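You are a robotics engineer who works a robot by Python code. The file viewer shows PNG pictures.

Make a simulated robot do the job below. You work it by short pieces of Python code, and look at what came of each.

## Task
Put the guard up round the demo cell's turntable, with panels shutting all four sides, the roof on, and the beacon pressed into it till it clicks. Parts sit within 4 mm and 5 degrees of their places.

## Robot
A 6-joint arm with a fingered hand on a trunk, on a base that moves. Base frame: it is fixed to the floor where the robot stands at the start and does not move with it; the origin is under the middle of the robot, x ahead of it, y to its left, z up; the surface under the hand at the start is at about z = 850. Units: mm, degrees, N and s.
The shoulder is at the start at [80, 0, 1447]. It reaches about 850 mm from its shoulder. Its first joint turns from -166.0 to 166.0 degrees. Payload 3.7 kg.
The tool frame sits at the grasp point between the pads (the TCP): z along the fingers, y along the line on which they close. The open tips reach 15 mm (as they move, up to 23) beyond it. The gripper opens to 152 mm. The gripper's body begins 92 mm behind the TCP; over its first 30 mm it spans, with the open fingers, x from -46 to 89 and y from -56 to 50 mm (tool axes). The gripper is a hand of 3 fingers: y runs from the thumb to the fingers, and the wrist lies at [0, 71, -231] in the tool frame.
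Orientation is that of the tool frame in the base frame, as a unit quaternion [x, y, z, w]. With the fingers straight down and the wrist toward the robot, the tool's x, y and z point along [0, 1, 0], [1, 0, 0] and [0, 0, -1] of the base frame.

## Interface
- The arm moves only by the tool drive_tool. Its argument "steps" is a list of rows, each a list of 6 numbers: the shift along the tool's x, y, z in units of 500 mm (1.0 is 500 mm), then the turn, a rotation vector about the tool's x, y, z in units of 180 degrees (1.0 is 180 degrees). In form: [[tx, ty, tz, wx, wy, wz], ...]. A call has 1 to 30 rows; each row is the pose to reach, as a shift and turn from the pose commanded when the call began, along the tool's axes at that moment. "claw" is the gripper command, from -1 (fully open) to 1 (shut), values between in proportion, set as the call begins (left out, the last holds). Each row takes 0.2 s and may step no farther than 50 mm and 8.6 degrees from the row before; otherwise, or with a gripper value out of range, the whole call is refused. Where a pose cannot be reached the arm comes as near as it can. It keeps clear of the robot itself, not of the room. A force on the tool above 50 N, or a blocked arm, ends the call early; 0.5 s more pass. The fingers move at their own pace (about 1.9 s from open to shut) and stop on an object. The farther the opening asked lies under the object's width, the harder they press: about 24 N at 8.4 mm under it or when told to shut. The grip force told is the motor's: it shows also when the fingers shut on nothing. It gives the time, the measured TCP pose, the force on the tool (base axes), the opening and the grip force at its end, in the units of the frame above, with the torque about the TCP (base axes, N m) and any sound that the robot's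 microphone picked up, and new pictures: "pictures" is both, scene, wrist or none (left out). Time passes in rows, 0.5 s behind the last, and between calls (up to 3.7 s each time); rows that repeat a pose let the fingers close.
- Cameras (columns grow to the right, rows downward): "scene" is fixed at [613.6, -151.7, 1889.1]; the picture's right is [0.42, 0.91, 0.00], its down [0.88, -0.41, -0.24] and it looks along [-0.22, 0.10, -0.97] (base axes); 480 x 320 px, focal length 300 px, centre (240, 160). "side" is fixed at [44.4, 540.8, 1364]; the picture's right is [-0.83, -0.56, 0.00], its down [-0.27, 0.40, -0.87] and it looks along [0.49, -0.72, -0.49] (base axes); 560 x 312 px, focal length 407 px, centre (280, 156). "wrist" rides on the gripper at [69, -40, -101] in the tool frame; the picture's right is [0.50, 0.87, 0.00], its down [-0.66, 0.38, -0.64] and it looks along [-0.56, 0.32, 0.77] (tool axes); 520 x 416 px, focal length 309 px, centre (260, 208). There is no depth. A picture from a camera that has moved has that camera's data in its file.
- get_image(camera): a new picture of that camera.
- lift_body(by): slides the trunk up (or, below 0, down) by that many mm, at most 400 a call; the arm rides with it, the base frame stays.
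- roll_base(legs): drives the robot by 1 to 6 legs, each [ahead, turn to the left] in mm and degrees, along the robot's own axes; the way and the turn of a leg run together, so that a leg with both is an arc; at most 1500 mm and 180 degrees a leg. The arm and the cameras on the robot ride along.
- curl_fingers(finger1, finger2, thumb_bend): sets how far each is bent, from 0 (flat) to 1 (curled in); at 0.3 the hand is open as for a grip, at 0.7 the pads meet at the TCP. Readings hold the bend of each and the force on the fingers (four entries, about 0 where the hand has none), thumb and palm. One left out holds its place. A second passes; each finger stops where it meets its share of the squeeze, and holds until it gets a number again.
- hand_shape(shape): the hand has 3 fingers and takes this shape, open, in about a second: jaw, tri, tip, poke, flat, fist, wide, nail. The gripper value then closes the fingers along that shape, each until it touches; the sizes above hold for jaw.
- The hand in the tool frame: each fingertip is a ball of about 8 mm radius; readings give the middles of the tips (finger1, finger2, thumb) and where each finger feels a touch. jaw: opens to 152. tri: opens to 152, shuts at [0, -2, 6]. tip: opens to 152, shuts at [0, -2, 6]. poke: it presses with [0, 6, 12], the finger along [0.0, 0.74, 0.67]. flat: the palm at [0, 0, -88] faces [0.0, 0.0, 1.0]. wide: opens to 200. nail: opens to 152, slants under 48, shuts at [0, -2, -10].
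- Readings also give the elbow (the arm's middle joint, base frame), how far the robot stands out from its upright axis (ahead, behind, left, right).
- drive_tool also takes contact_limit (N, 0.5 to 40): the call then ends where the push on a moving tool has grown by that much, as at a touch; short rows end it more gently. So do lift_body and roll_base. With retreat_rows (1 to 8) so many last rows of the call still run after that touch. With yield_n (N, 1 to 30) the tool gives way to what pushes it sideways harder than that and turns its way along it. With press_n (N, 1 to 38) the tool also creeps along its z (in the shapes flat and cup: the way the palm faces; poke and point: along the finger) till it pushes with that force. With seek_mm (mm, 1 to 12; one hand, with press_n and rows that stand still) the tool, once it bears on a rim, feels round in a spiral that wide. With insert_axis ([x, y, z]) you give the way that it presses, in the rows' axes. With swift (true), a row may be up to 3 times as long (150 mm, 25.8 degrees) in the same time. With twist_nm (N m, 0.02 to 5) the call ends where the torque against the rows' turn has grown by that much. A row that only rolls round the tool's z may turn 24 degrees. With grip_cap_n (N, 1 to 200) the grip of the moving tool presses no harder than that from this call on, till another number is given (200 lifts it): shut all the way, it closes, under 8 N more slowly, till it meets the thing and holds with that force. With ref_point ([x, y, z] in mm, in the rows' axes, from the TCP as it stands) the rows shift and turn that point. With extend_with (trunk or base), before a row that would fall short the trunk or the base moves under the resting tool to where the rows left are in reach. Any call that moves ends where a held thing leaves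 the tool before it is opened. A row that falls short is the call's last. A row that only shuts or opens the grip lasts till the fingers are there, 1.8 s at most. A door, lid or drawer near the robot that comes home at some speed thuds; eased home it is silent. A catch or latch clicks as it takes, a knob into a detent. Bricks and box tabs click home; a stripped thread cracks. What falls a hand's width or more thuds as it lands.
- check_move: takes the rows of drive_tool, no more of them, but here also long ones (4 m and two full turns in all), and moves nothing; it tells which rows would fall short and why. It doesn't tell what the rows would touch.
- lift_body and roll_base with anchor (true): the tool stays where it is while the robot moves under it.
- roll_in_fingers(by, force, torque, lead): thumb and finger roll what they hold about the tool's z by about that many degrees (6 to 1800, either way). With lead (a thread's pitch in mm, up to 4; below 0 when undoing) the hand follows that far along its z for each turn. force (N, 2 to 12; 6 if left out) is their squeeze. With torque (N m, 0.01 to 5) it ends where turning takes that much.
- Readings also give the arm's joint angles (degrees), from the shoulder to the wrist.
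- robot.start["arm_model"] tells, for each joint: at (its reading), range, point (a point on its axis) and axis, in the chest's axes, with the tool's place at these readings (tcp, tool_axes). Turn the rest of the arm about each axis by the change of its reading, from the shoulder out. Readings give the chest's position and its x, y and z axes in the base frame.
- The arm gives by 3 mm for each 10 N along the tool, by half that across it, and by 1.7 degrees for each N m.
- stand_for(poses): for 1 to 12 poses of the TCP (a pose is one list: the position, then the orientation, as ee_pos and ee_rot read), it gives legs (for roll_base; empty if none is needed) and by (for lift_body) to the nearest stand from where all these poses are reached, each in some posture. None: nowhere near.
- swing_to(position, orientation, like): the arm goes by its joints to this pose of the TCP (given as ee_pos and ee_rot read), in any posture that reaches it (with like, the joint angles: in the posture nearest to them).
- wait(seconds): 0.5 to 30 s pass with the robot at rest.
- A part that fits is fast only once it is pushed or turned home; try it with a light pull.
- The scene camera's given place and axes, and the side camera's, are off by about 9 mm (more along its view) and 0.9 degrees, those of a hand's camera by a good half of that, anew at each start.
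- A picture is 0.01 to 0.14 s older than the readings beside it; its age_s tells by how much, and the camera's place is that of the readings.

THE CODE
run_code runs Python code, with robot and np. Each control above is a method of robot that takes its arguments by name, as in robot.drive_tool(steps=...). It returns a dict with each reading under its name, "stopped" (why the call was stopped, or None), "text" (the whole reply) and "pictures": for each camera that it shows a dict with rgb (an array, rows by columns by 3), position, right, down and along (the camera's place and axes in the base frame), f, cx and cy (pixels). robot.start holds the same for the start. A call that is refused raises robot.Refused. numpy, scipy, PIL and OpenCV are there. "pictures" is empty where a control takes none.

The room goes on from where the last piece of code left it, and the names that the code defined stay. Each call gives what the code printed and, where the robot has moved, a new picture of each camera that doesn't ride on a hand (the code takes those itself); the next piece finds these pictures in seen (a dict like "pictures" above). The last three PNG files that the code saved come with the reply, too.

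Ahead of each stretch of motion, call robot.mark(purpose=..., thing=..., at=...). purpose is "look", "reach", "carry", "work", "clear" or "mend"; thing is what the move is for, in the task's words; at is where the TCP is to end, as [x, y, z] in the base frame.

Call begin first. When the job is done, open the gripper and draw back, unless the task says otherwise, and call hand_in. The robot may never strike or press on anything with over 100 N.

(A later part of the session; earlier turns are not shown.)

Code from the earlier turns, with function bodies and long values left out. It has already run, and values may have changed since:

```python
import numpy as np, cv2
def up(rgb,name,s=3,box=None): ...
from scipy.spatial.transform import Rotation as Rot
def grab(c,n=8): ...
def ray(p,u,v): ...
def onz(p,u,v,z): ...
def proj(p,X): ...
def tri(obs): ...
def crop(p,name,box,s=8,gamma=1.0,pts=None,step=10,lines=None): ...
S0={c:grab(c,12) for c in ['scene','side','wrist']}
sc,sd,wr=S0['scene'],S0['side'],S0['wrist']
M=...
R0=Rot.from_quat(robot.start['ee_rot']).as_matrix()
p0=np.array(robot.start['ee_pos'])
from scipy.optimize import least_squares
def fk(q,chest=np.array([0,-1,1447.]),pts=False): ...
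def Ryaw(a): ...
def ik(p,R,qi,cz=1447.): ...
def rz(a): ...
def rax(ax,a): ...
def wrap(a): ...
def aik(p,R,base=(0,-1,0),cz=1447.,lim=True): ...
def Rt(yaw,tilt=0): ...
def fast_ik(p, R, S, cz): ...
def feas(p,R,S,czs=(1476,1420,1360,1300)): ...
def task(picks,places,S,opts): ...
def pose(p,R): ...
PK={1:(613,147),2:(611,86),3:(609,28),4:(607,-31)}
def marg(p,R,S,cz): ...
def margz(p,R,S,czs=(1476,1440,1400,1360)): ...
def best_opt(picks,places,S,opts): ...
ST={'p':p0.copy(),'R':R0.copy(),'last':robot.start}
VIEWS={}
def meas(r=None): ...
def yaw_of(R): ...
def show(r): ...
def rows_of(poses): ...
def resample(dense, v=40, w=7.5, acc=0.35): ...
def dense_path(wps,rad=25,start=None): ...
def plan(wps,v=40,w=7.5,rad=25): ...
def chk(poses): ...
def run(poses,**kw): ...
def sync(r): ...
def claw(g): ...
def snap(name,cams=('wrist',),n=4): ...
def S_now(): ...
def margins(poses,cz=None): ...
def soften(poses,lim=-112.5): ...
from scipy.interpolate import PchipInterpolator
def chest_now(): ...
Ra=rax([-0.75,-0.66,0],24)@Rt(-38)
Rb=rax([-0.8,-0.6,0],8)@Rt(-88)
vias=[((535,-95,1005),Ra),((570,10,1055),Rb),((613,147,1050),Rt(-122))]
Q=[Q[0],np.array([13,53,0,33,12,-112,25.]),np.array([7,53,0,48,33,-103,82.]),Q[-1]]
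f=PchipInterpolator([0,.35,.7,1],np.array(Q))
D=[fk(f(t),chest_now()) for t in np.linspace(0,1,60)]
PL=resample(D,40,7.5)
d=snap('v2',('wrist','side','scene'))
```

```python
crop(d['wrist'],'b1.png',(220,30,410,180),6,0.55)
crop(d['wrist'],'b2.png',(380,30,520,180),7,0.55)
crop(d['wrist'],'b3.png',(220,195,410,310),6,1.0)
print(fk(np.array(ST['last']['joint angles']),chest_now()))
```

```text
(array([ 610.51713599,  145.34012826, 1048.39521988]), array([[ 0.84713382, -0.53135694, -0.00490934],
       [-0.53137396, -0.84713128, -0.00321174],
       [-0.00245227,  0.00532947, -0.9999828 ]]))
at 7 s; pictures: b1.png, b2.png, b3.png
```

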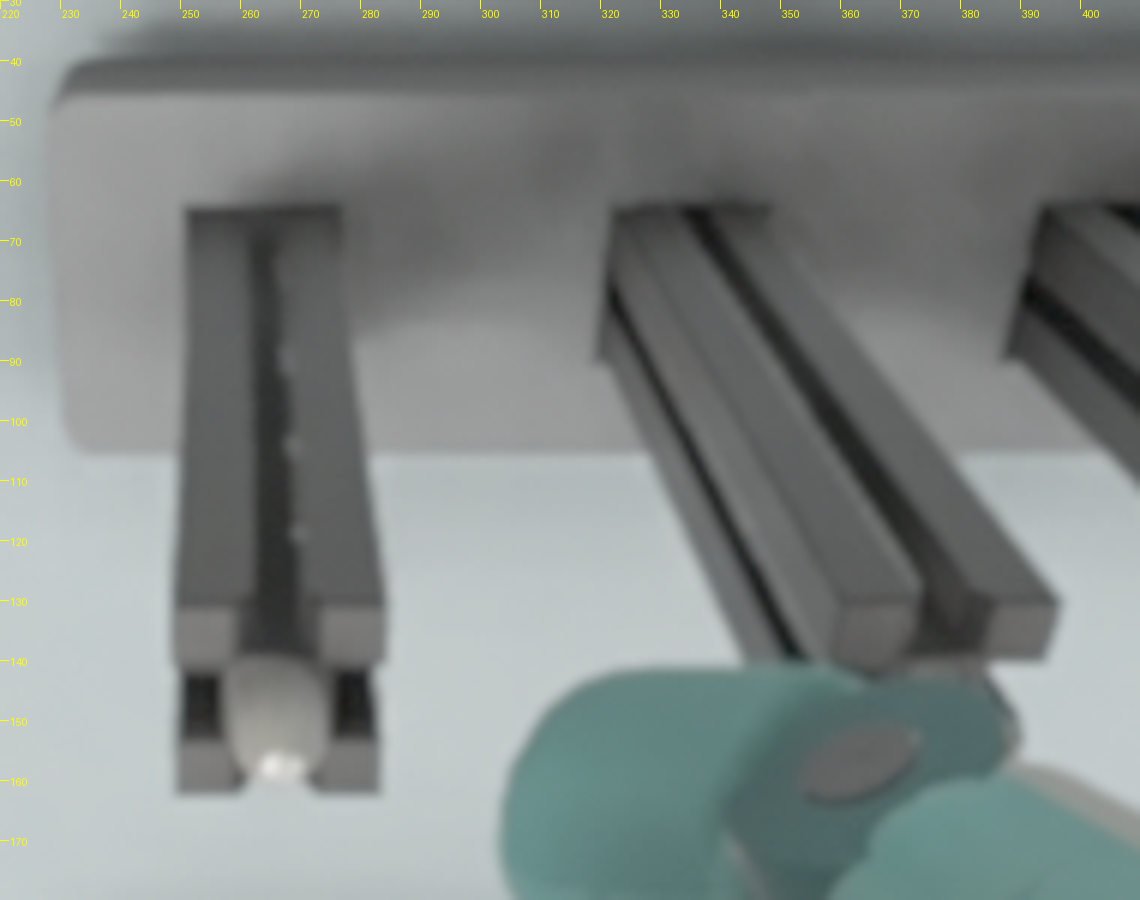

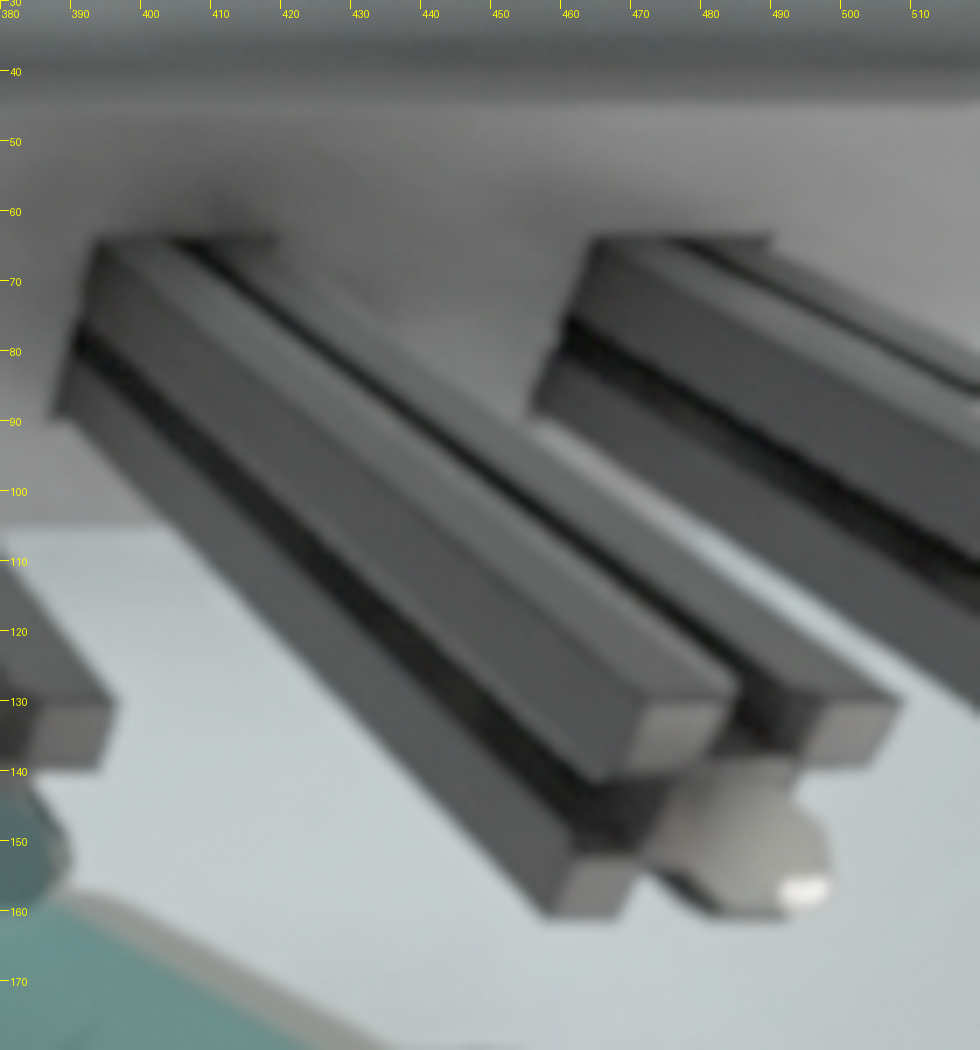

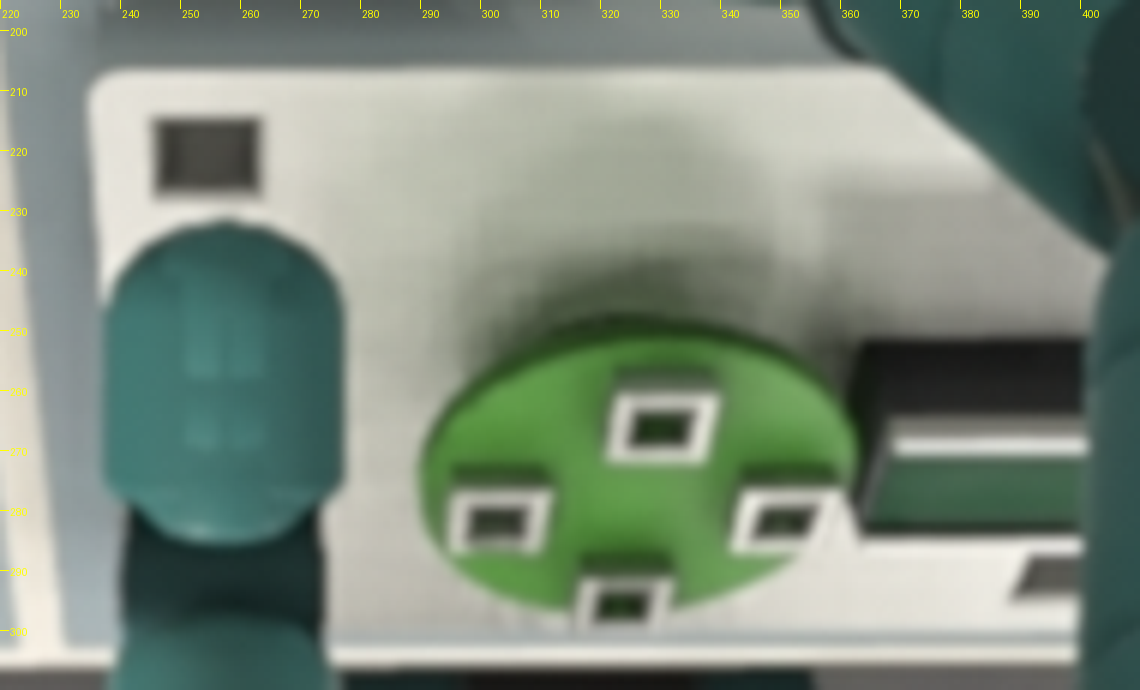

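```python
crop(VIEWS['v1']['wrist'],'b1.png',(0,0,520,416),2,0.8,step=20)
crop(d['scene'],'b2.png',(215,100,335,240),8,1.0)
crop(d['side'],'b3.png',(250,80,360,170),10,0.8)
```

```text
at 7 s; pictures: b1.png, b2.png, b3.png
```

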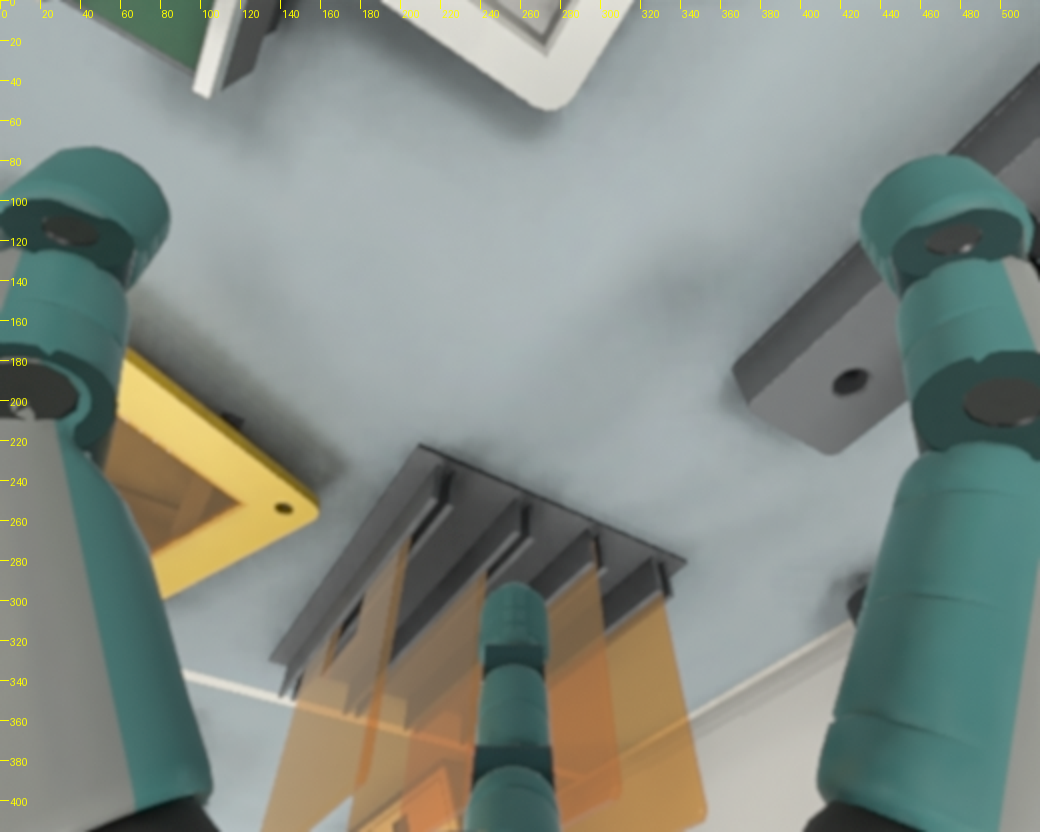

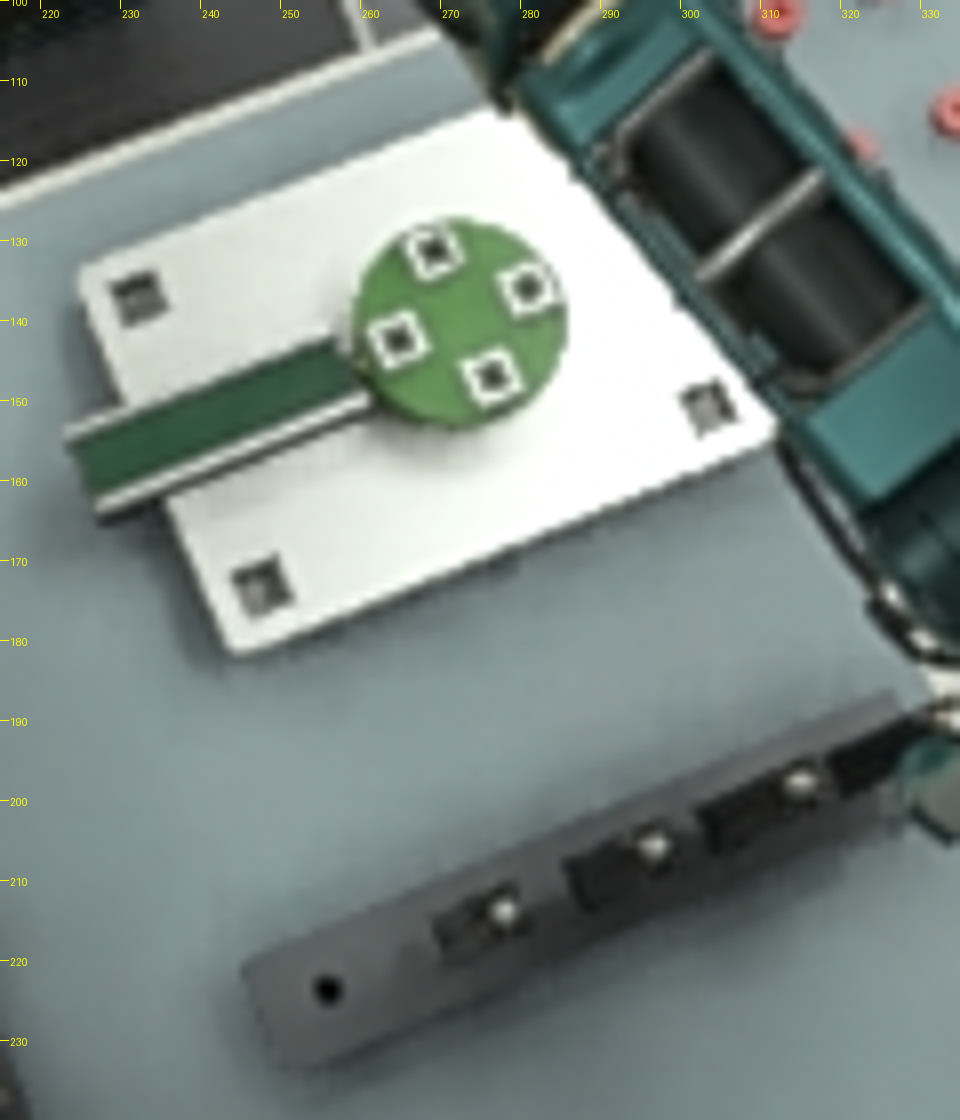

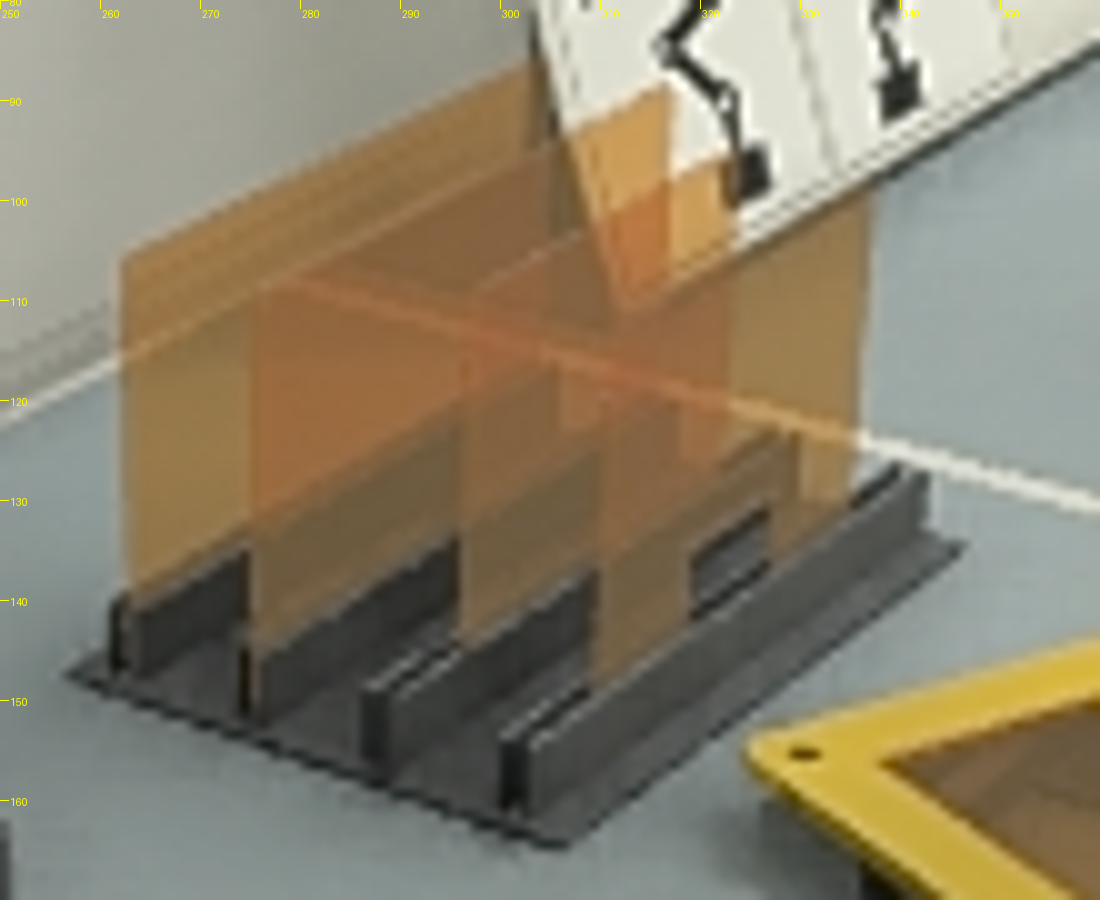

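```python
w0=VIEWS['start']['wrist']
HE_p=R0.T@(w0['position']-p0);HE_R=R0.T@np.stack([w0['right'],w0['down'],w0['along']],1)
w2=VIEWS['v2']['wrist'];pp,RR=VIEWS['v2']['pose']
print(HE_p,RR.T@(w2['position']-pp));print(HE_R.round(4),(RR.T@np.stack([w2['right'],w2['down'],w2['along']],1)).round(4))
HE_R=Rot.from_matrix(HE_R).as_matrix()
PAR={} # name:(value,prior value,sigma)
def addp(n,v,s=1e3):
    v=np.atleast_1d(np.array(v,float));PAR[n]=[v.copy(),v.copy(),np.ones_like(v)*s]
addp('he',[0]*6,np.array([3,3,3,.35,.35,.35]));addp('scene',[0]*6,np.array([6,6,8,.6,.6,.6]));addp('side',[0]*6,np.array([6,6,8,.6,.6,.6]))
addp('cell',[376,58,-2]);addp('ab',[70,105]);addp('zp',876);addp('sw',11.5);addp('rack',[613,147,-2]);addp('pitch',60);addp('zr',875);addp('rw',11);addp('zt',1000);addp('pw',10);addp('pin',12)
def V(n,X=None): return (X or {}).get(n,PAR[n][0]) if X is not None else PAR[n][0]
def toolpose(view,X=None):
    p,R=VIEWS[view]['pose'];n='d_'+view
    if n not in PAR: return p,R
    d=V(n,X);return p+d[:3],Rot.from_rotvec(np.radians(d[3:])).as_matrix()@R
def cam(name,X=None,pose_=None):
    if name in('scene','side'):
        c=S0[name];d=V(name,X);Rm=np.stack([c['right'],c['down'],c['along']],1);o=c['position']+Rm@d[:3];Rm=Rm@Rot.from_rotvec(np.radians(d[3:])).as_matrix()
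    else:
        c=S0['wrist'];p,R=pose_ or toolpose(name,X);d=V('he',X);o=p+R@(HE_p+d[:3]);Rm=R@HE_R@Rot.from_rotvec(np.radians(d[3:])).as_matrix()
    return dict(position=o,right=Rm[:,0],down=Rm[:,1],along=Rm[:,2],f=c['f'],cx=c['cx'],cy=c['cy'])
SG={'A':(-1,1),'B':(1,1),'C':(1,-1),'D':(-1,-1)}
def fr(c,x,y,z):
    a=np.radians(c[2]);return np.array([c[0]+np.cos(a)*x-np.sin(a)*y,c[1]+np.sin(a)*x+np.cos(a)*y,z])
def point(k,X=None):
    if isinstance(k,str): return V('P_'+k,X)
    t=k[0]
    if t=='sock':
        a,b=V('ab',X);s=V('sw',X)[0];return fr(V('cell',X),SG[k[1]][0]*a+k[2]*s,SG[k[1]][1]*b+k[3]*s,V('zp',X)[0])
    if t=='rsock':
        s=V('rw',X)[0];return fr(V('rack',X),k[2]*s,-(k[1]-1)*V('pitch',X)[0]+k[3]*s,V('zr',X)[0])
    if t=='rtop':
        s=V('pw',X)[0];o=V('lean%d'%k[1],X);return fr(V('rack',X),k[2]*s+o[0],-(k[1]-1)*V('pitch',X)[0]+k[3]*s+o[1],V('zt',X)[0]+(V('pin',X)[0] if k[2]==0 else 0))
    if t=='tip':
        p,R=toolpose(k[1],X);return p+R@np.array(k[2])
    if t=='fn': return k[1](X)
for i in range(1,5): addp('lean%d'%i,[0,0],0.4)
OBS=[];EXTRA=[]
def ob(view,k,u,v,s=None):
    if view not in('scene','side') and 'd_'+view not in PAR: addp('d_'+view,[0]*6,np.array([1.5,1.5,1.5,.12,.12,.12]))
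    OBS.append((view,k,u,v,s or (0.3 if view in('scene','side') else 0.5)))
def solve(verbose=True):
    names=list(PAR);sz=np.cumsum([0]+[len(PAR[n][0]) for n in names])
    def un(x): return {n:x[sz[i]:sz[i+1]] for i,n in enumerate(names)}
    def f(x,sep=False):
        X=un(x);C={v:cam(v,X) for v in set(o[0] for o in OBS)}
        r=[(proj(C[v],point(k,X))-[u,w])/s for v,k,u,w,s in OBS]
        if sep: return r
        r=np.concatenate(r);r=r/np.sqrt(np.sqrt(1+(r/2)**2))
        return np.concatenate([r]+[(X[n]-PAR[n][1])/PAR[n][2] for n in names]+[np.atleast_1d(e(X)) for e in EXTRA])
    s=least_squares(f,np.concatenate([PAR[n][0] for n in names]),x_scale='jac',max_nfev=25)
    X=un(s.x);sd_=un(np.sqrt(np.diag(np.linalg.pinv(s.jac.T@s.jac))))
    for n in names:
        PAR[n][0]=X[n].copy()
        if verbose is True or (verbose and n in verbose): print(n,X[n].round(2),'+-',sd_[n].round(2))
    for o,r in zip(OBS,f(s.x,True)):
        if np.abs(r).max()>2.5: print('  res',o[:2],(r*o[4]).round(1))
    print('cost',s.cost,len(OBS))
for n,v in dict(n1=(345,79,916),n2=(376,107,916),n3=(405,76,916),n4=(374,48,916),r1=(226,-397,870),r2=(318,-207,870),r3=(448,-272,870),r4=(352,-459,870),col=(335,-332,889),k1=(492,-218,852),k2=(645,-227,852),k3=(478,-437,852),hole=(603,-100,875)).items(): addp('P_'+n,v)
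for k in ['n1','n2','n3','n4','r1','r2','r3','r4','col']:
    for c,u,v in M[k]:
        ob('scene' if c is sc else 'side' if c is sd else 'start',k,u,v)
for k,u,v in [('A',286.9,116.1),('B',303.6,151),('C',247.8,173.3),('D',232.4,137.1)]: ob('scene',('sock',k,0,0),u,v)
for k,u,v in [('A',275.7,284.7),('B',211.4,249.3),('C',282.1,194.4),('D',340.6,218.7)]: ob('side',('sock',k,0,0),u,v)
for i in range(1,5):
    for c,u,v in M['p%d'%i]: ob('scene' if c is sc else 'side',('rtop',i,0,0),u,v,0.5)
for k,u,v in [((1,1,1),250.8,64.5),((1,1,-1),277,64.2),((2,1,1),322.2,64.2),((2,1,-1),348.5,64),((2,-1,1),319.3,90),((3,1,1),393.8,63.8),((3,-1,1),387.2,89.8),((3,1,-1),419.7,63.4),((4,1,1),464.6,63.4),((4,1,-1),490.7,63.3),((4,-1,1),455.4,89.4)]: ob('v2',('rsock',)+k,u,v)
for k,u,v in [((1,1,1),248.7,131.2),((1,1,-1),284.3,130.8),((1,-1,1),249.2,162.7),((1,-1,-1),283.5,162.5),((2,1,1),359.3,130.5),((2,1,-1),397,130.3),((3,1,1),471.9,130.4),((3,1,-1),509.3,130.1),((3,-1,1),457.4,161.6)]: ob('v2',('rtop',)+k,u,v)
for k,u,v in [(('B',1,1),245.2,214.7),(('B',1,-1),263.7,214.7),(('B',-1,1),245.8,228.2),(('B',-1,-1),263.8,228),(('D',1,1),391.7,287.7),(('D',-1,1),388,295.2)]: ob('v2',('sock',)+k,u,v)
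for k,u,v in [('n3',330.3,266.2),('n2',303.2,281.8),('n4',350.8,281.7),('n1',323.8,295.8)]: ob('v2',k,u,v)
for vw,k,u,v in [('scene','hole',256.1,223.8),('side','hole',236,164.4),('start','hole',399,193),('v1','hole',425.3,190.7),('v1','r3',142,254.2),('start','k1',156,229),('v1','k1',209.5,222.5),('start','k2',316,293.5),('v1','k2',343.5,280.5),('v1','k3',135,330),('side','k1',306.5,164.5),('side','k2',256.4,147.5),('side','k3',346.6,134.6),('scene','k1',206.4,207.4),('scene','k2',223.7,252.2),('scene','k3',146,232.1)]: ob(vw,k,u,v,0.6)
# bottoms of the posts in the side picture (near corner) and finger tips
for i,(x,y) in enumerate([(222,968),(432,838),(625,722),(797,612)]): ob('side',('rsock',i+1,-1,1),130+x/9,110+y/9,0.6)
ob('side',('tip','start',(73,42,6)),235.2,163.0,0.8);ob('side',('tip','start',(0,-84,6)),303.2,166.4,0.8)
ob('side',('tip','v2',(0,-31.2,6)),120.5,141.8,0.8);ob('side',('tip','v2',(-27,15.6,6)),153.6,144,0.8)
ob('v2',('tip','v2',(-27,15.6,6)),257.4,250,np.array([.5,5]))
EXTRA.append(lambda X:np.array([V('P_r%d'%i,X)[2]-V('P_r1',X)[2] for i in(2,3,4)]+[V('P_n%d'%i,X)[2]-V('P_n1',X)[2] for i in(2,3,4)]+[V('P_k%d'%i,X)[2]-V('P_k1',X)[2] for i in(2,3)]+[V('P_hole',X)[2]-V('zr',X)[0]])/0.2)
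OBS=[(a,b,c,d_,np.ones(2)*e) for a,b,c,d_,e in OBS]
solve()
```

```text
[  67.65598285  -39.34401715 -101.84024891] [  71.39251329  -38.23304955 -101.18652563]
[[ 0.4998 -0.6648 -0.5553]
 [ 0.8661  0.382   0.3224]
 [-0.0022 -0.6421  0.7666]] [[ 0.4988 -0.6642 -0.5568]
 [ 0.8667  0.3814  0.3214]
 [-0.0011 -0.643   0.7659]]
Traceback (most recent call last):
  File "code19", line 77, in <module>
    ob('v2',('tip','v2',(-27,15.6,6)),257.4,250,np.array([.5,5]))
    ~~^^^^^^^^^^^^^^^^^^^^^^^^^^^^^^^^^^^^^^^^^^^^^^^^^^^^^^^^^^^
  File "code19", line 42, in ob
    OBS.append((view,k,u,v,s or (0.3 if view in('scene','side') else 0.5)))
                           ^^^^^^^^^^^^^^^^^^^^^^^^^^^^^^^^^^^^^^^^^^^^^^
ValueError: The truth value of an array with more than one element is ambiguous. Use a.any() or a.all()
at 7 s; pictures: none, as the robot has not moved
```

```python
for i in range(2):
    r=robot.get_image(camera='wrist');print(r.keys(),r['text'],{k:v for k,v in r['pictures']['wrist'].items() if k!='rgb'})
for n in ['start','v1','v2']:
    w=VIEWS[n]['wrist'];p,R=VIEWS[n]['pose'];Rc=np.stack([w['right'],w['down'],w['along']],1)
    print(n,w['position'],p,w['position']-R@np.array([69,-40,-101]),(R.T@Rc).round(4).tolist())
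```

```text
dict_keys(['stopped', 'text', 'taken', 'pictures']) taken {'position': array([ 695.8,  143.7, 1148.3]), 'right': array([-0.0371, -0.9993,  0.004 ]), 'down': array([-0.7622,  0.0309,  0.6467]), 'along': array([-0.6463,  0.0209, -0.7628]), 'f': 309.2, 'cx': 260.0, 'cy': 208.0, 'age_s': 0.028}
dict_keys(['stopped', 'text', 'taken', 'pictures']) taken {'position': array([ 695.8,  143.7, 1148.3]), 'right': array([-0.0371, -0.9993,  0.004 ]), 'down': array([-0.7622,  0.0309,  0.6467]), 'along': array([-0.6463,  0.0209, -0.7628]), 'f': 309.2, 'cx': 260.0, 'cy': 208.0, 'age_s': 0.028}
start [ 483.   -49.3 1023.3] [ 522.2 -117.1  921.5] [ 522.85717201 -118.44282799  922.34122041] [[0.4998, -0.6648, -0.5553], [0.8661, 0.382, 0.3224], [-0.0022, -0.6421, 0.7666]]
v1 [ 442.2  -47.7 1053.7] [ 482.  -117.5  953.8] [ 482.34274797 -116.84274797  952.85437447] [[0.4998, -0.664, -0.5562], [0.8661, 0.3821, 0.3221], [-0.0013, -0.6427, 0.7661]]
v2 [ 695.8  143.7 1148.3] [ 614.5  148.9 1047.5] [ 615.59122541  146.13329782 1047.68871067] [[0.4988, -0.6642, -0.5568], [0.8667, 0.3814, 0.3214], [-0.0011, -0.643, 0.7659]]
at 7 s; pictures: none, as the robot has not moved
```

```python
HE_p=np.array([69.,-39.8,-101.])
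HE_R=Rot.from_matrix([VIEWS[n]['pose'][1].T@np.stack([VIEWS[n]['wrist'][k] for k in('right','down','along')],1) for n in ['start','v1','v2']]).mean().as_matrix()
def fuse(p,R,w):
    R2=np.stack([w['right'],w['down'],w['along']],1)@HE_R.T;Rm=Rot.from_matrix([R,R2]).mean().as_matrix()
    return (p+w['position']-Rm@HE_p)/2,Rm
for n in ['start','v1','v2']: VIEWS[n]['raw']=VIEWS[n]['pose'];VIEWS[n]['pose']=fuse(*VIEWS[n]['pose'],VIEWS[n]['wrist'])
def snap(name,cams=('wrist',),n=4):
    d={c:grab(c,n) for c in cams};d['raw']=meas();d['pose']=fuse(*meas(),d['wrist']);d['tips']=np.array(ST['last']['fingertips']);d['cmd']=(ST['p'].copy(),ST['R'].copy());d['read']=ST['last'];VIEWS[name]=d
    print(name,'fused',d['pose'][0].round(1),'cmd',ST['p'].round(1),'fk',fkb(ST['last'])[0].round(1));return d
def fkb(r):
    b=r['robot x, y, heading'];p,R=fk(np.array(r['joint angles']),np.array([0,0,r['chest position'][2]]));Rb=rz(b[2]);return Rb@p+[b[0],b[1],0],Rb@R
def ob(view,k,u,v,s=None):
    if view not in('scene','side') and 'd_'+view not in PAR: addp('d_'+view,[0]*6,np.array([1.,1.,1.,.1,.1,.1]))
    OBS.append((view,k,u,v,np.ones(2)*(s if s is not None else (0.3 if view in('scene','side') else 0.5))))
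for n in ['start','v1','v2']: PAR['d_'+n][2]=np.array([1.,1.,1.,.1,.1,.1])
ob('v2',('tip','v2',(-27,15.6,6)),257.4,250,np.array([.5,5]))
EXTRA.append(lambda X:np.array([V('P_r%d'%i,X)[2]-V('P_r1',X)[2] for i in(2,3,4)]+[V('P_n%d'%i,X)[2]-V('P_n1',X)[2] for i in(2,3,4)]+[V('P_k%d'%i,X)[2]-V('P_k1',X)[2] for i in(2,3)]+[V('P_hole',X)[2]-V('zr',X)[0]])/0.2)
OBS=[(a,b,c,d_,np.ones(2)*e) for a,b,c,d_,e in OBS]
solve()
```

```text
he [ 5.78 -1.94 -2.32  0.59 -0.02 -0.15] +- [1.02 0.65 1.29 0.15 0.19 0.19]
scene [-4.75  5.8   5.49 -0.13 -0.04 -0.58] +- [4.09 4.15 3.96 0.24 0.23 0.21]
side [-4.94  0.97  3.24  0.29  0.06 -0.22] +- [3.41 2.34 3.45 0.15 0.2  0.16]
cell [380.84  55.56  -1.89] +- [1.12 1.16 0.23]
ab [ 69.75 104.69] +- [0.4  0.48]
zp [876.82] +- [1.39]
sw [10.79] +- [0.24]
rack [617.73 142.36  -1.72] +- [1.03 0.93 0.25]
pitch [59.58] +- [0.3]
zr [874.8] +- [1.37]
rw [10.75] +- [0.11]
zt [997.22] +- [1.39]
pw [9.78] +- [0.09]
pin [13.71] +- [1.12]
lean1 [-0.04  0.04] +- [0.26 0.26]
lean2 [-0.05  0.09] +- [0.25 0.26]
lean3 [-0.15 -0.09] +- [0.25 0.32]
lean4 [0.02 0.03] +- [0.38 0.38]
P_n1 [351.2   71.41 912.24] +- [1.31 1.29 1.32]
P_n2 [382.29 100.16 912.23] +- [1.26 1.21 1.32]
P_n3 [410.79  69.32 912.24] +- [1.15 1.13 1.32]
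P_n4 [380.13  40.49 912.25] +- [1.19 1.22 1.32]
P_r1 [ 235.23 -405.04  868.79] +- [1.98 2.83 1.66]
P_r2 [ 325.87 -214.87  868.8 ] +- [1.42 2.   1.66]
P_r3 [ 451.97 -275.71  868.77] +- [1.16 1.87 1.66]
P_r4 [ 360.95 -465.36  868.78] +- [1.92 2.81 1.67]
P_col [ 343.35 -339.1   888.88] +- [1.62 2.39 1.85]
P_k1 [ 493.69 -225.96  850.96] +- [1.03 1.66 1.79]
P_k2 [ 651.4  -230.78  850.97] +- [1.68 1.62 1.8 ]
P_k3 [ 487.02 -442.37  850.98] +- [1.81 2.93 1.8 ]
P_hole [610.37 -97.39 874.78] +- [1.19 0.96 1.38]
d_start [ 0.52  0.27  0.54  0.01 -0.01  0.02] +- [0.73 0.72 0.73 0.1  0.09 0.09]
d_v2 [ 0.02 -0.15 -0.25  0.02 -0.02  0.02] +- [0.95 0.89 0.83 0.09 0.09 0.09]
d_v1 [-0.74  0.01 -0.12  0.02  0.02 -0.03] +- [0.76 0.74 0.72 0.09 0.1  0.09]
cost 26.869743019040705 90
at 7 s; pictures: none, as the robot has not moved
```

```python
PAR['ab'][1:]=[np.array([70,105.]),np.ones(2)*.15];PAR['pitch'][1:]=[np.array([60.]),np.ones(1)*.1]
solve(['he','cell','zp','rack','zr','zt','pw','sw','rw','P_k1'])
def ball(c,X,r):
    d_=X-c['position'];d_/=np.linalg.norm(d_);a=np.cross(d_,[0,0,1.]);a/=np.linalg.norm(a);b=np.cross(d_,a)
    return proj(c,np.array([X+r*(a*np.cos(t)+b*np.sin(t)) for t in np.linspace(0,2*np.pi,25)]))
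for n,f_,rr in [('v2','b1.png',31.3),('v1','b2.png',84.3)]:
    p,R=toolpose(n);c=cam(n)
    tp=np.array([[.866*rr,.5*rr,6],[-.866*rr,.5*rr,6],[0,-rr,6]])
    crop(VIEWS[n]['wrist'],f_,(130,110,390,300) if n=='v2' else (0,50,520,350),4 if n=='v2' else 2,lines=[ball(c,p+R@t,8) for t in tp])
p,R=toolpose('v2');tp=np.array([[27,15.6,6],[-27,15.6,6],[0,-31.2,6]])
crop(VIEWS['v2']['side'],'b3.png',(85,100,185,180),10,lines=[ball(cam('side'),p+R@t,8) for t in tp])
```

```text
he [ 6.04 -2.16 -2.97  0.63 -0.   -0.17] +- [1.   0.62 1.17 0.15 0.19 0.19]
cell [380.34  55.52  -1.86] +- [0.93 1.15 0.23]
zp [876.39] +- [1.25]
sw [10.82] +- [0.23]
rack [617.99 142.8   -1.7 ] +- [1.   0.84 0.25]
zr [874.07] +- [1.23]
rw [10.81] +- [0.1]
zt [997.26] +- [1.38]
pw [9.82] +- [0.08]
P_k1 [ 493.52 -226.62  850.49] +- [1.02 1.46 1.71]
cost 27.72913966549953 90
at 7 s; pictures: b1.png, b2.png, b3.png
```

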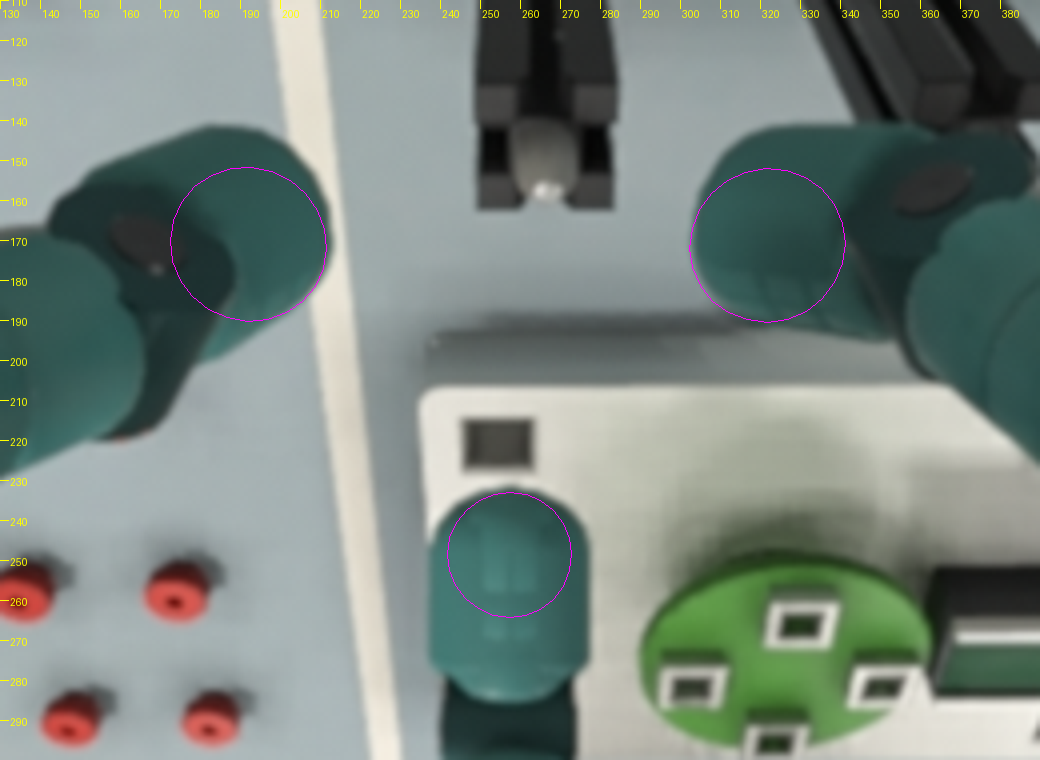

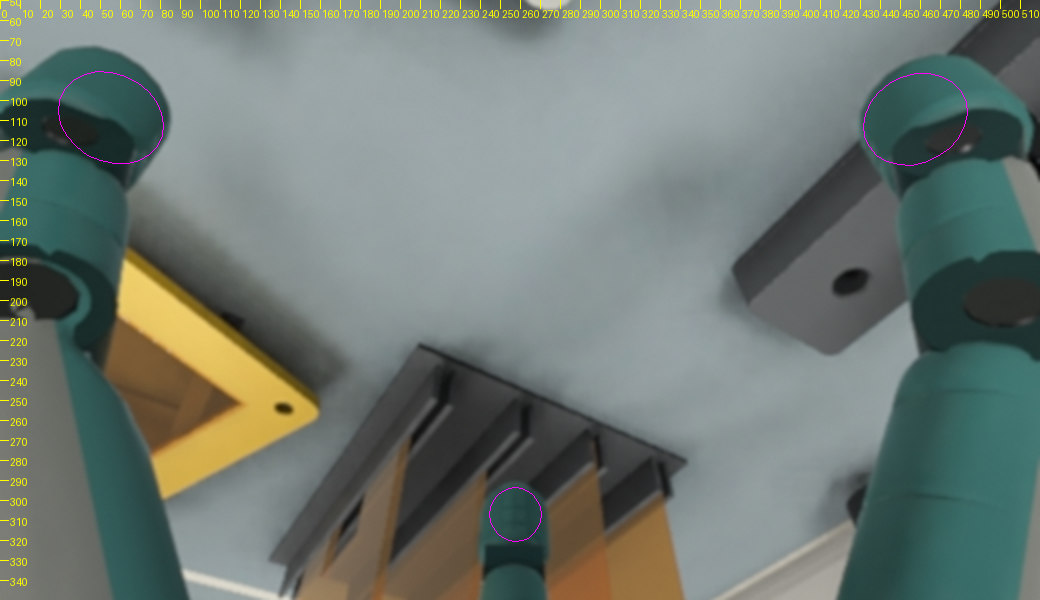

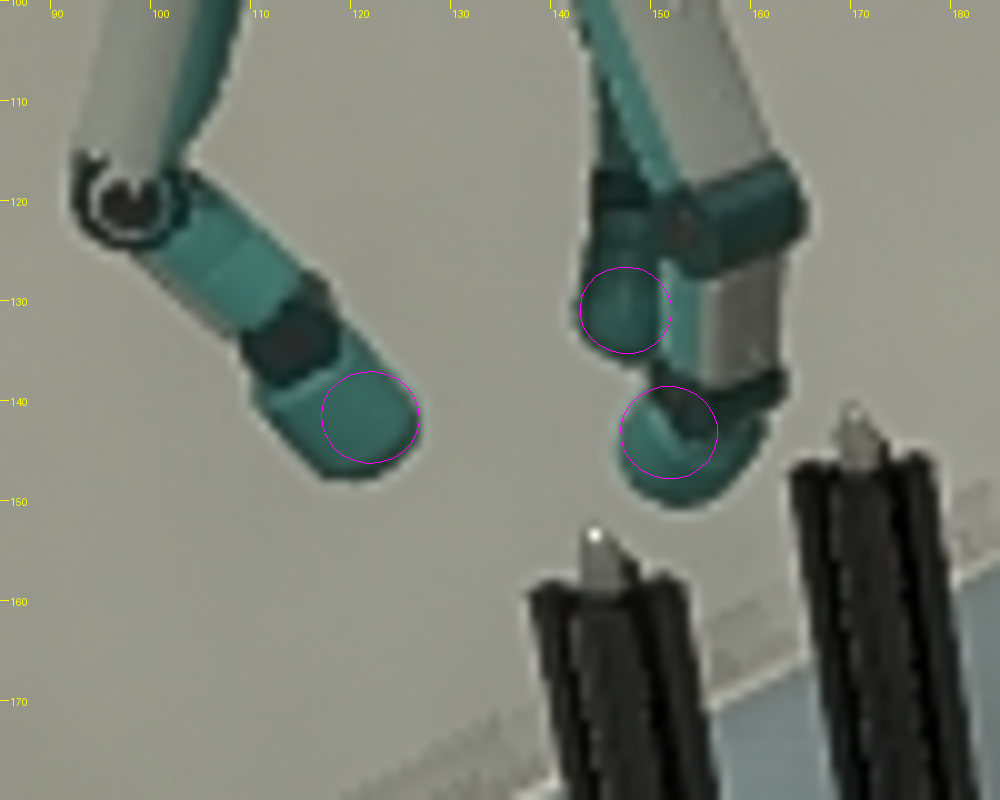

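```python
ST['p'],ST['R']=toolpose('v2')
def post_xy(i): return point(('rsock',i,0,0))[:2]
psi=V('rack')[2]
g=np.r_[post_xy(1)+2.8*np.array([np.cos(np.radians(psi)),np.sin(np.radians(psi))]),972]
robot.mark(purpose='reach',thing='first post',at=g.tolist())
Rg=Rt(-120+psi)
run(plan([(g+[0,0,50],Rg),(g,Rg)],v=25,rad=10))
d=snap('v3');crop(d['wrist'],'b1.png',(130,60,420,330),4,0.7,step=20)
run([(g,Rg)]*2,claw=1)
d=snap('v4',('wrist','side'));crop(d['wrist'],'b2.png',(130,60,420,330),4,0.7,step=20)
```

```text
t 8.1 stop None | p [620.6 141.1 982.6] yaw -121.6 z-axis [ 0.01   0.006 -1.   ] | F [-0.1, 0.7, 0.1] T [0.0, 0.02, 0.04] | gap 47.2 gf 0.0
   q [-8.4, 57.5, 0.0, 15.2, 39.6, -51.1, 110.3] base [-43.4, -1.9, -0.1] chest 1476.9 ff [0.0, 0.0, 0.0, 0.0, 0.0, 0.0] tips [[26.6, 15.6, 5.5], [-27.4, 16.0, 5.6], [0.4, -31.2, 6.2]]
   > out of reach, approached as far as the arm can: row 5 (row 5: the arm is stretched; short by 9.0 mm and 0.0 degrees)
v3 fused [621.1 141.3 982.4] cmd [620.6 141.1 982.6] fk [616.4 138.4 982.1]
t 8.7 stop None | p [620.3 140.2 981.7] yaw -121.5 z-axis [ 0.008  0.008 -1.   ] | F [0.0, -0.9, -0.8] T [-0.01, 0.02, 0.0] | gap 37.1 gf 0.0
   q [-8.3, 57.4, 0.0, 15.3, 39.7, -51.2, 110.2] base [-43.4, -1.9, -0.1] chest 1476.9 ff [0.0, 0.0, 0.0, 0.1, 0.0, 0.0] tips [[23.1, 13.1, 5.7], [-23.3, 12.5, 5.9], [-0.6, -25.8, 5.4]]
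   > out of reach, approached as far as the arm can: row 1 (row 1: the arm is stretched; short by 9.0 mm and 1.0 degrees)
v4 fused [620.2 140.6 981.5] cmd [620.3 140.2 981.7] fk [616.2 137.7 981.6]
at 9 s; pictures: scene, side, b1.png, b2.png
```

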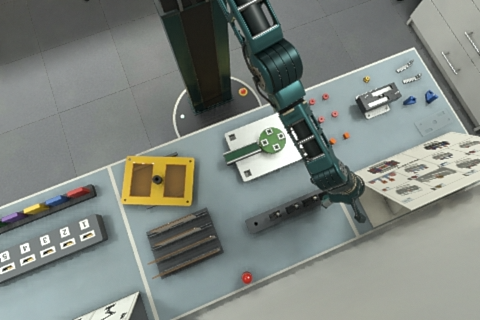

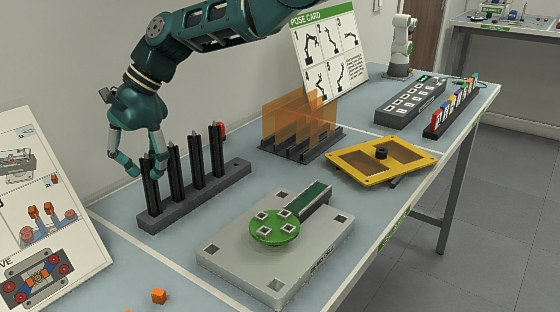

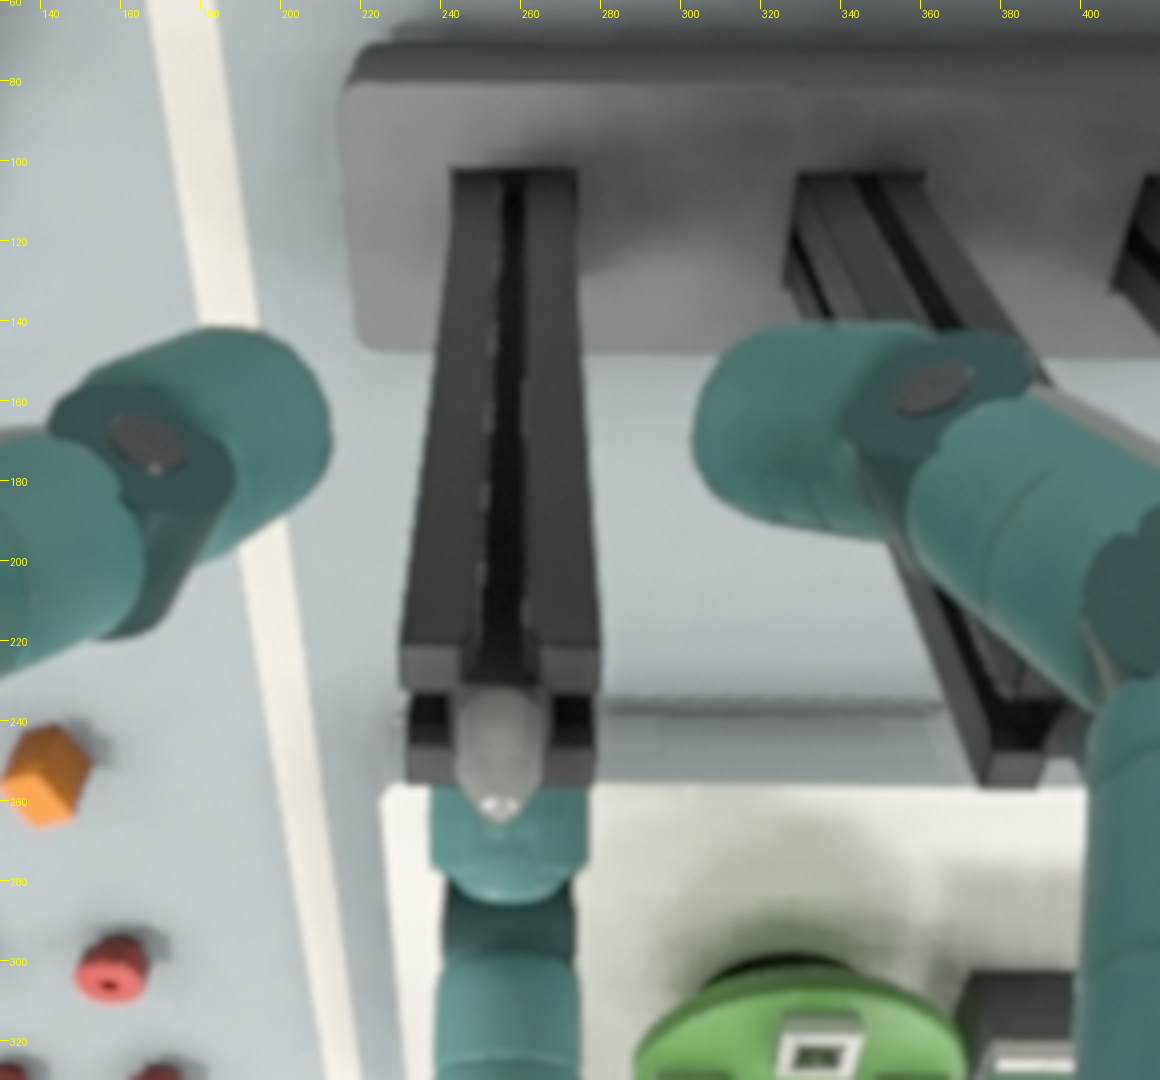

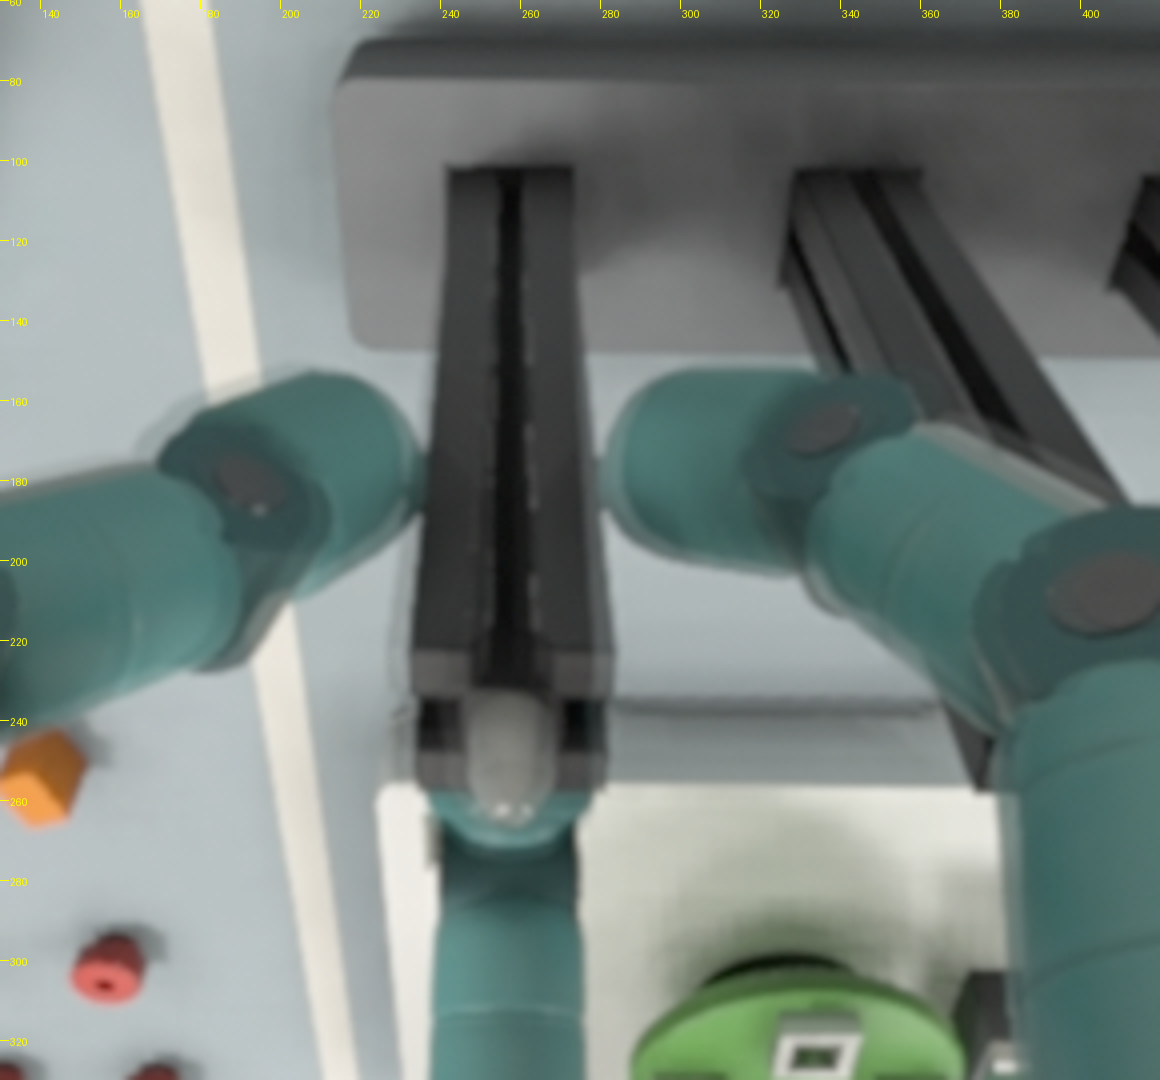

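```python
sync(robot.wait(seconds=0.5))
d=snap('v4',('wrist','side'));crop(d['wrist'],'b2.png',(190,70,330,290),6,0.6,step=10)
ST['p'],ST['R']=d['pose']
sA=point(('sock','A',0,0));print(sA)
PL=plan([(ST['p']+[0,0,50],ST['R']),(np.r_[sA[:2]+[3,0],1030],ST['R'])],v=35,rad=18)
print(margins(PL));chk(PL)
```

```text
t 9.7 stop None | p [619.7 140.6 980.3] yaw -121.5 z-axis [ 0.008  0.006 -1.   ] | F [1.3, -0.2, 0.5] T [0.0, -0.09, -0.02] | gap 22.3 gf 16.6
   q [-8.3, 57.3, 0.0, 15.3, 39.6, -51.2, 110.2] base [-43.4, -1.9, -0.1] chest 1476.9 ff [13.8, 10.4, 0.0, 0.0, 13.4, 0.0] tips [[15.0, 9.0, 5.1], [-11.7, 7.2, 3.3], [0.3, -18.2, 4.9]]
   > mean force: [0.26, -0.04, 0.06]
   > touch: [[12.1, 4.5, 4.8], [-7.1, 3.6, 3.9], [3.2, -12.9, 5.1]]
v4 fused [620.  140.6 979.9] cmd [619.7 140.6 980.3] fk [615.3 137.2 980.5]
[313.78954684 162.7479221  876.38624873]
[None, (32, 34, 120), (42, 55, 128), (37, 70, 133), (33, 81, 136), (30, 91, 139), (28, 99, 142), (26, 107, 144), (25, 114, 147), (23, 121, 149), (21, 125, 151), (20, 127, 152)]
12 rows: every row is in reach
fingertips at the last pose, as now bent (base frame): [[324.0, 150.0, 1026.0], [302.0, 166.0, 1027.0], [326.0, 181.0, 1026.0]]
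at 10 s; pictures: scene, side, b2.png
```

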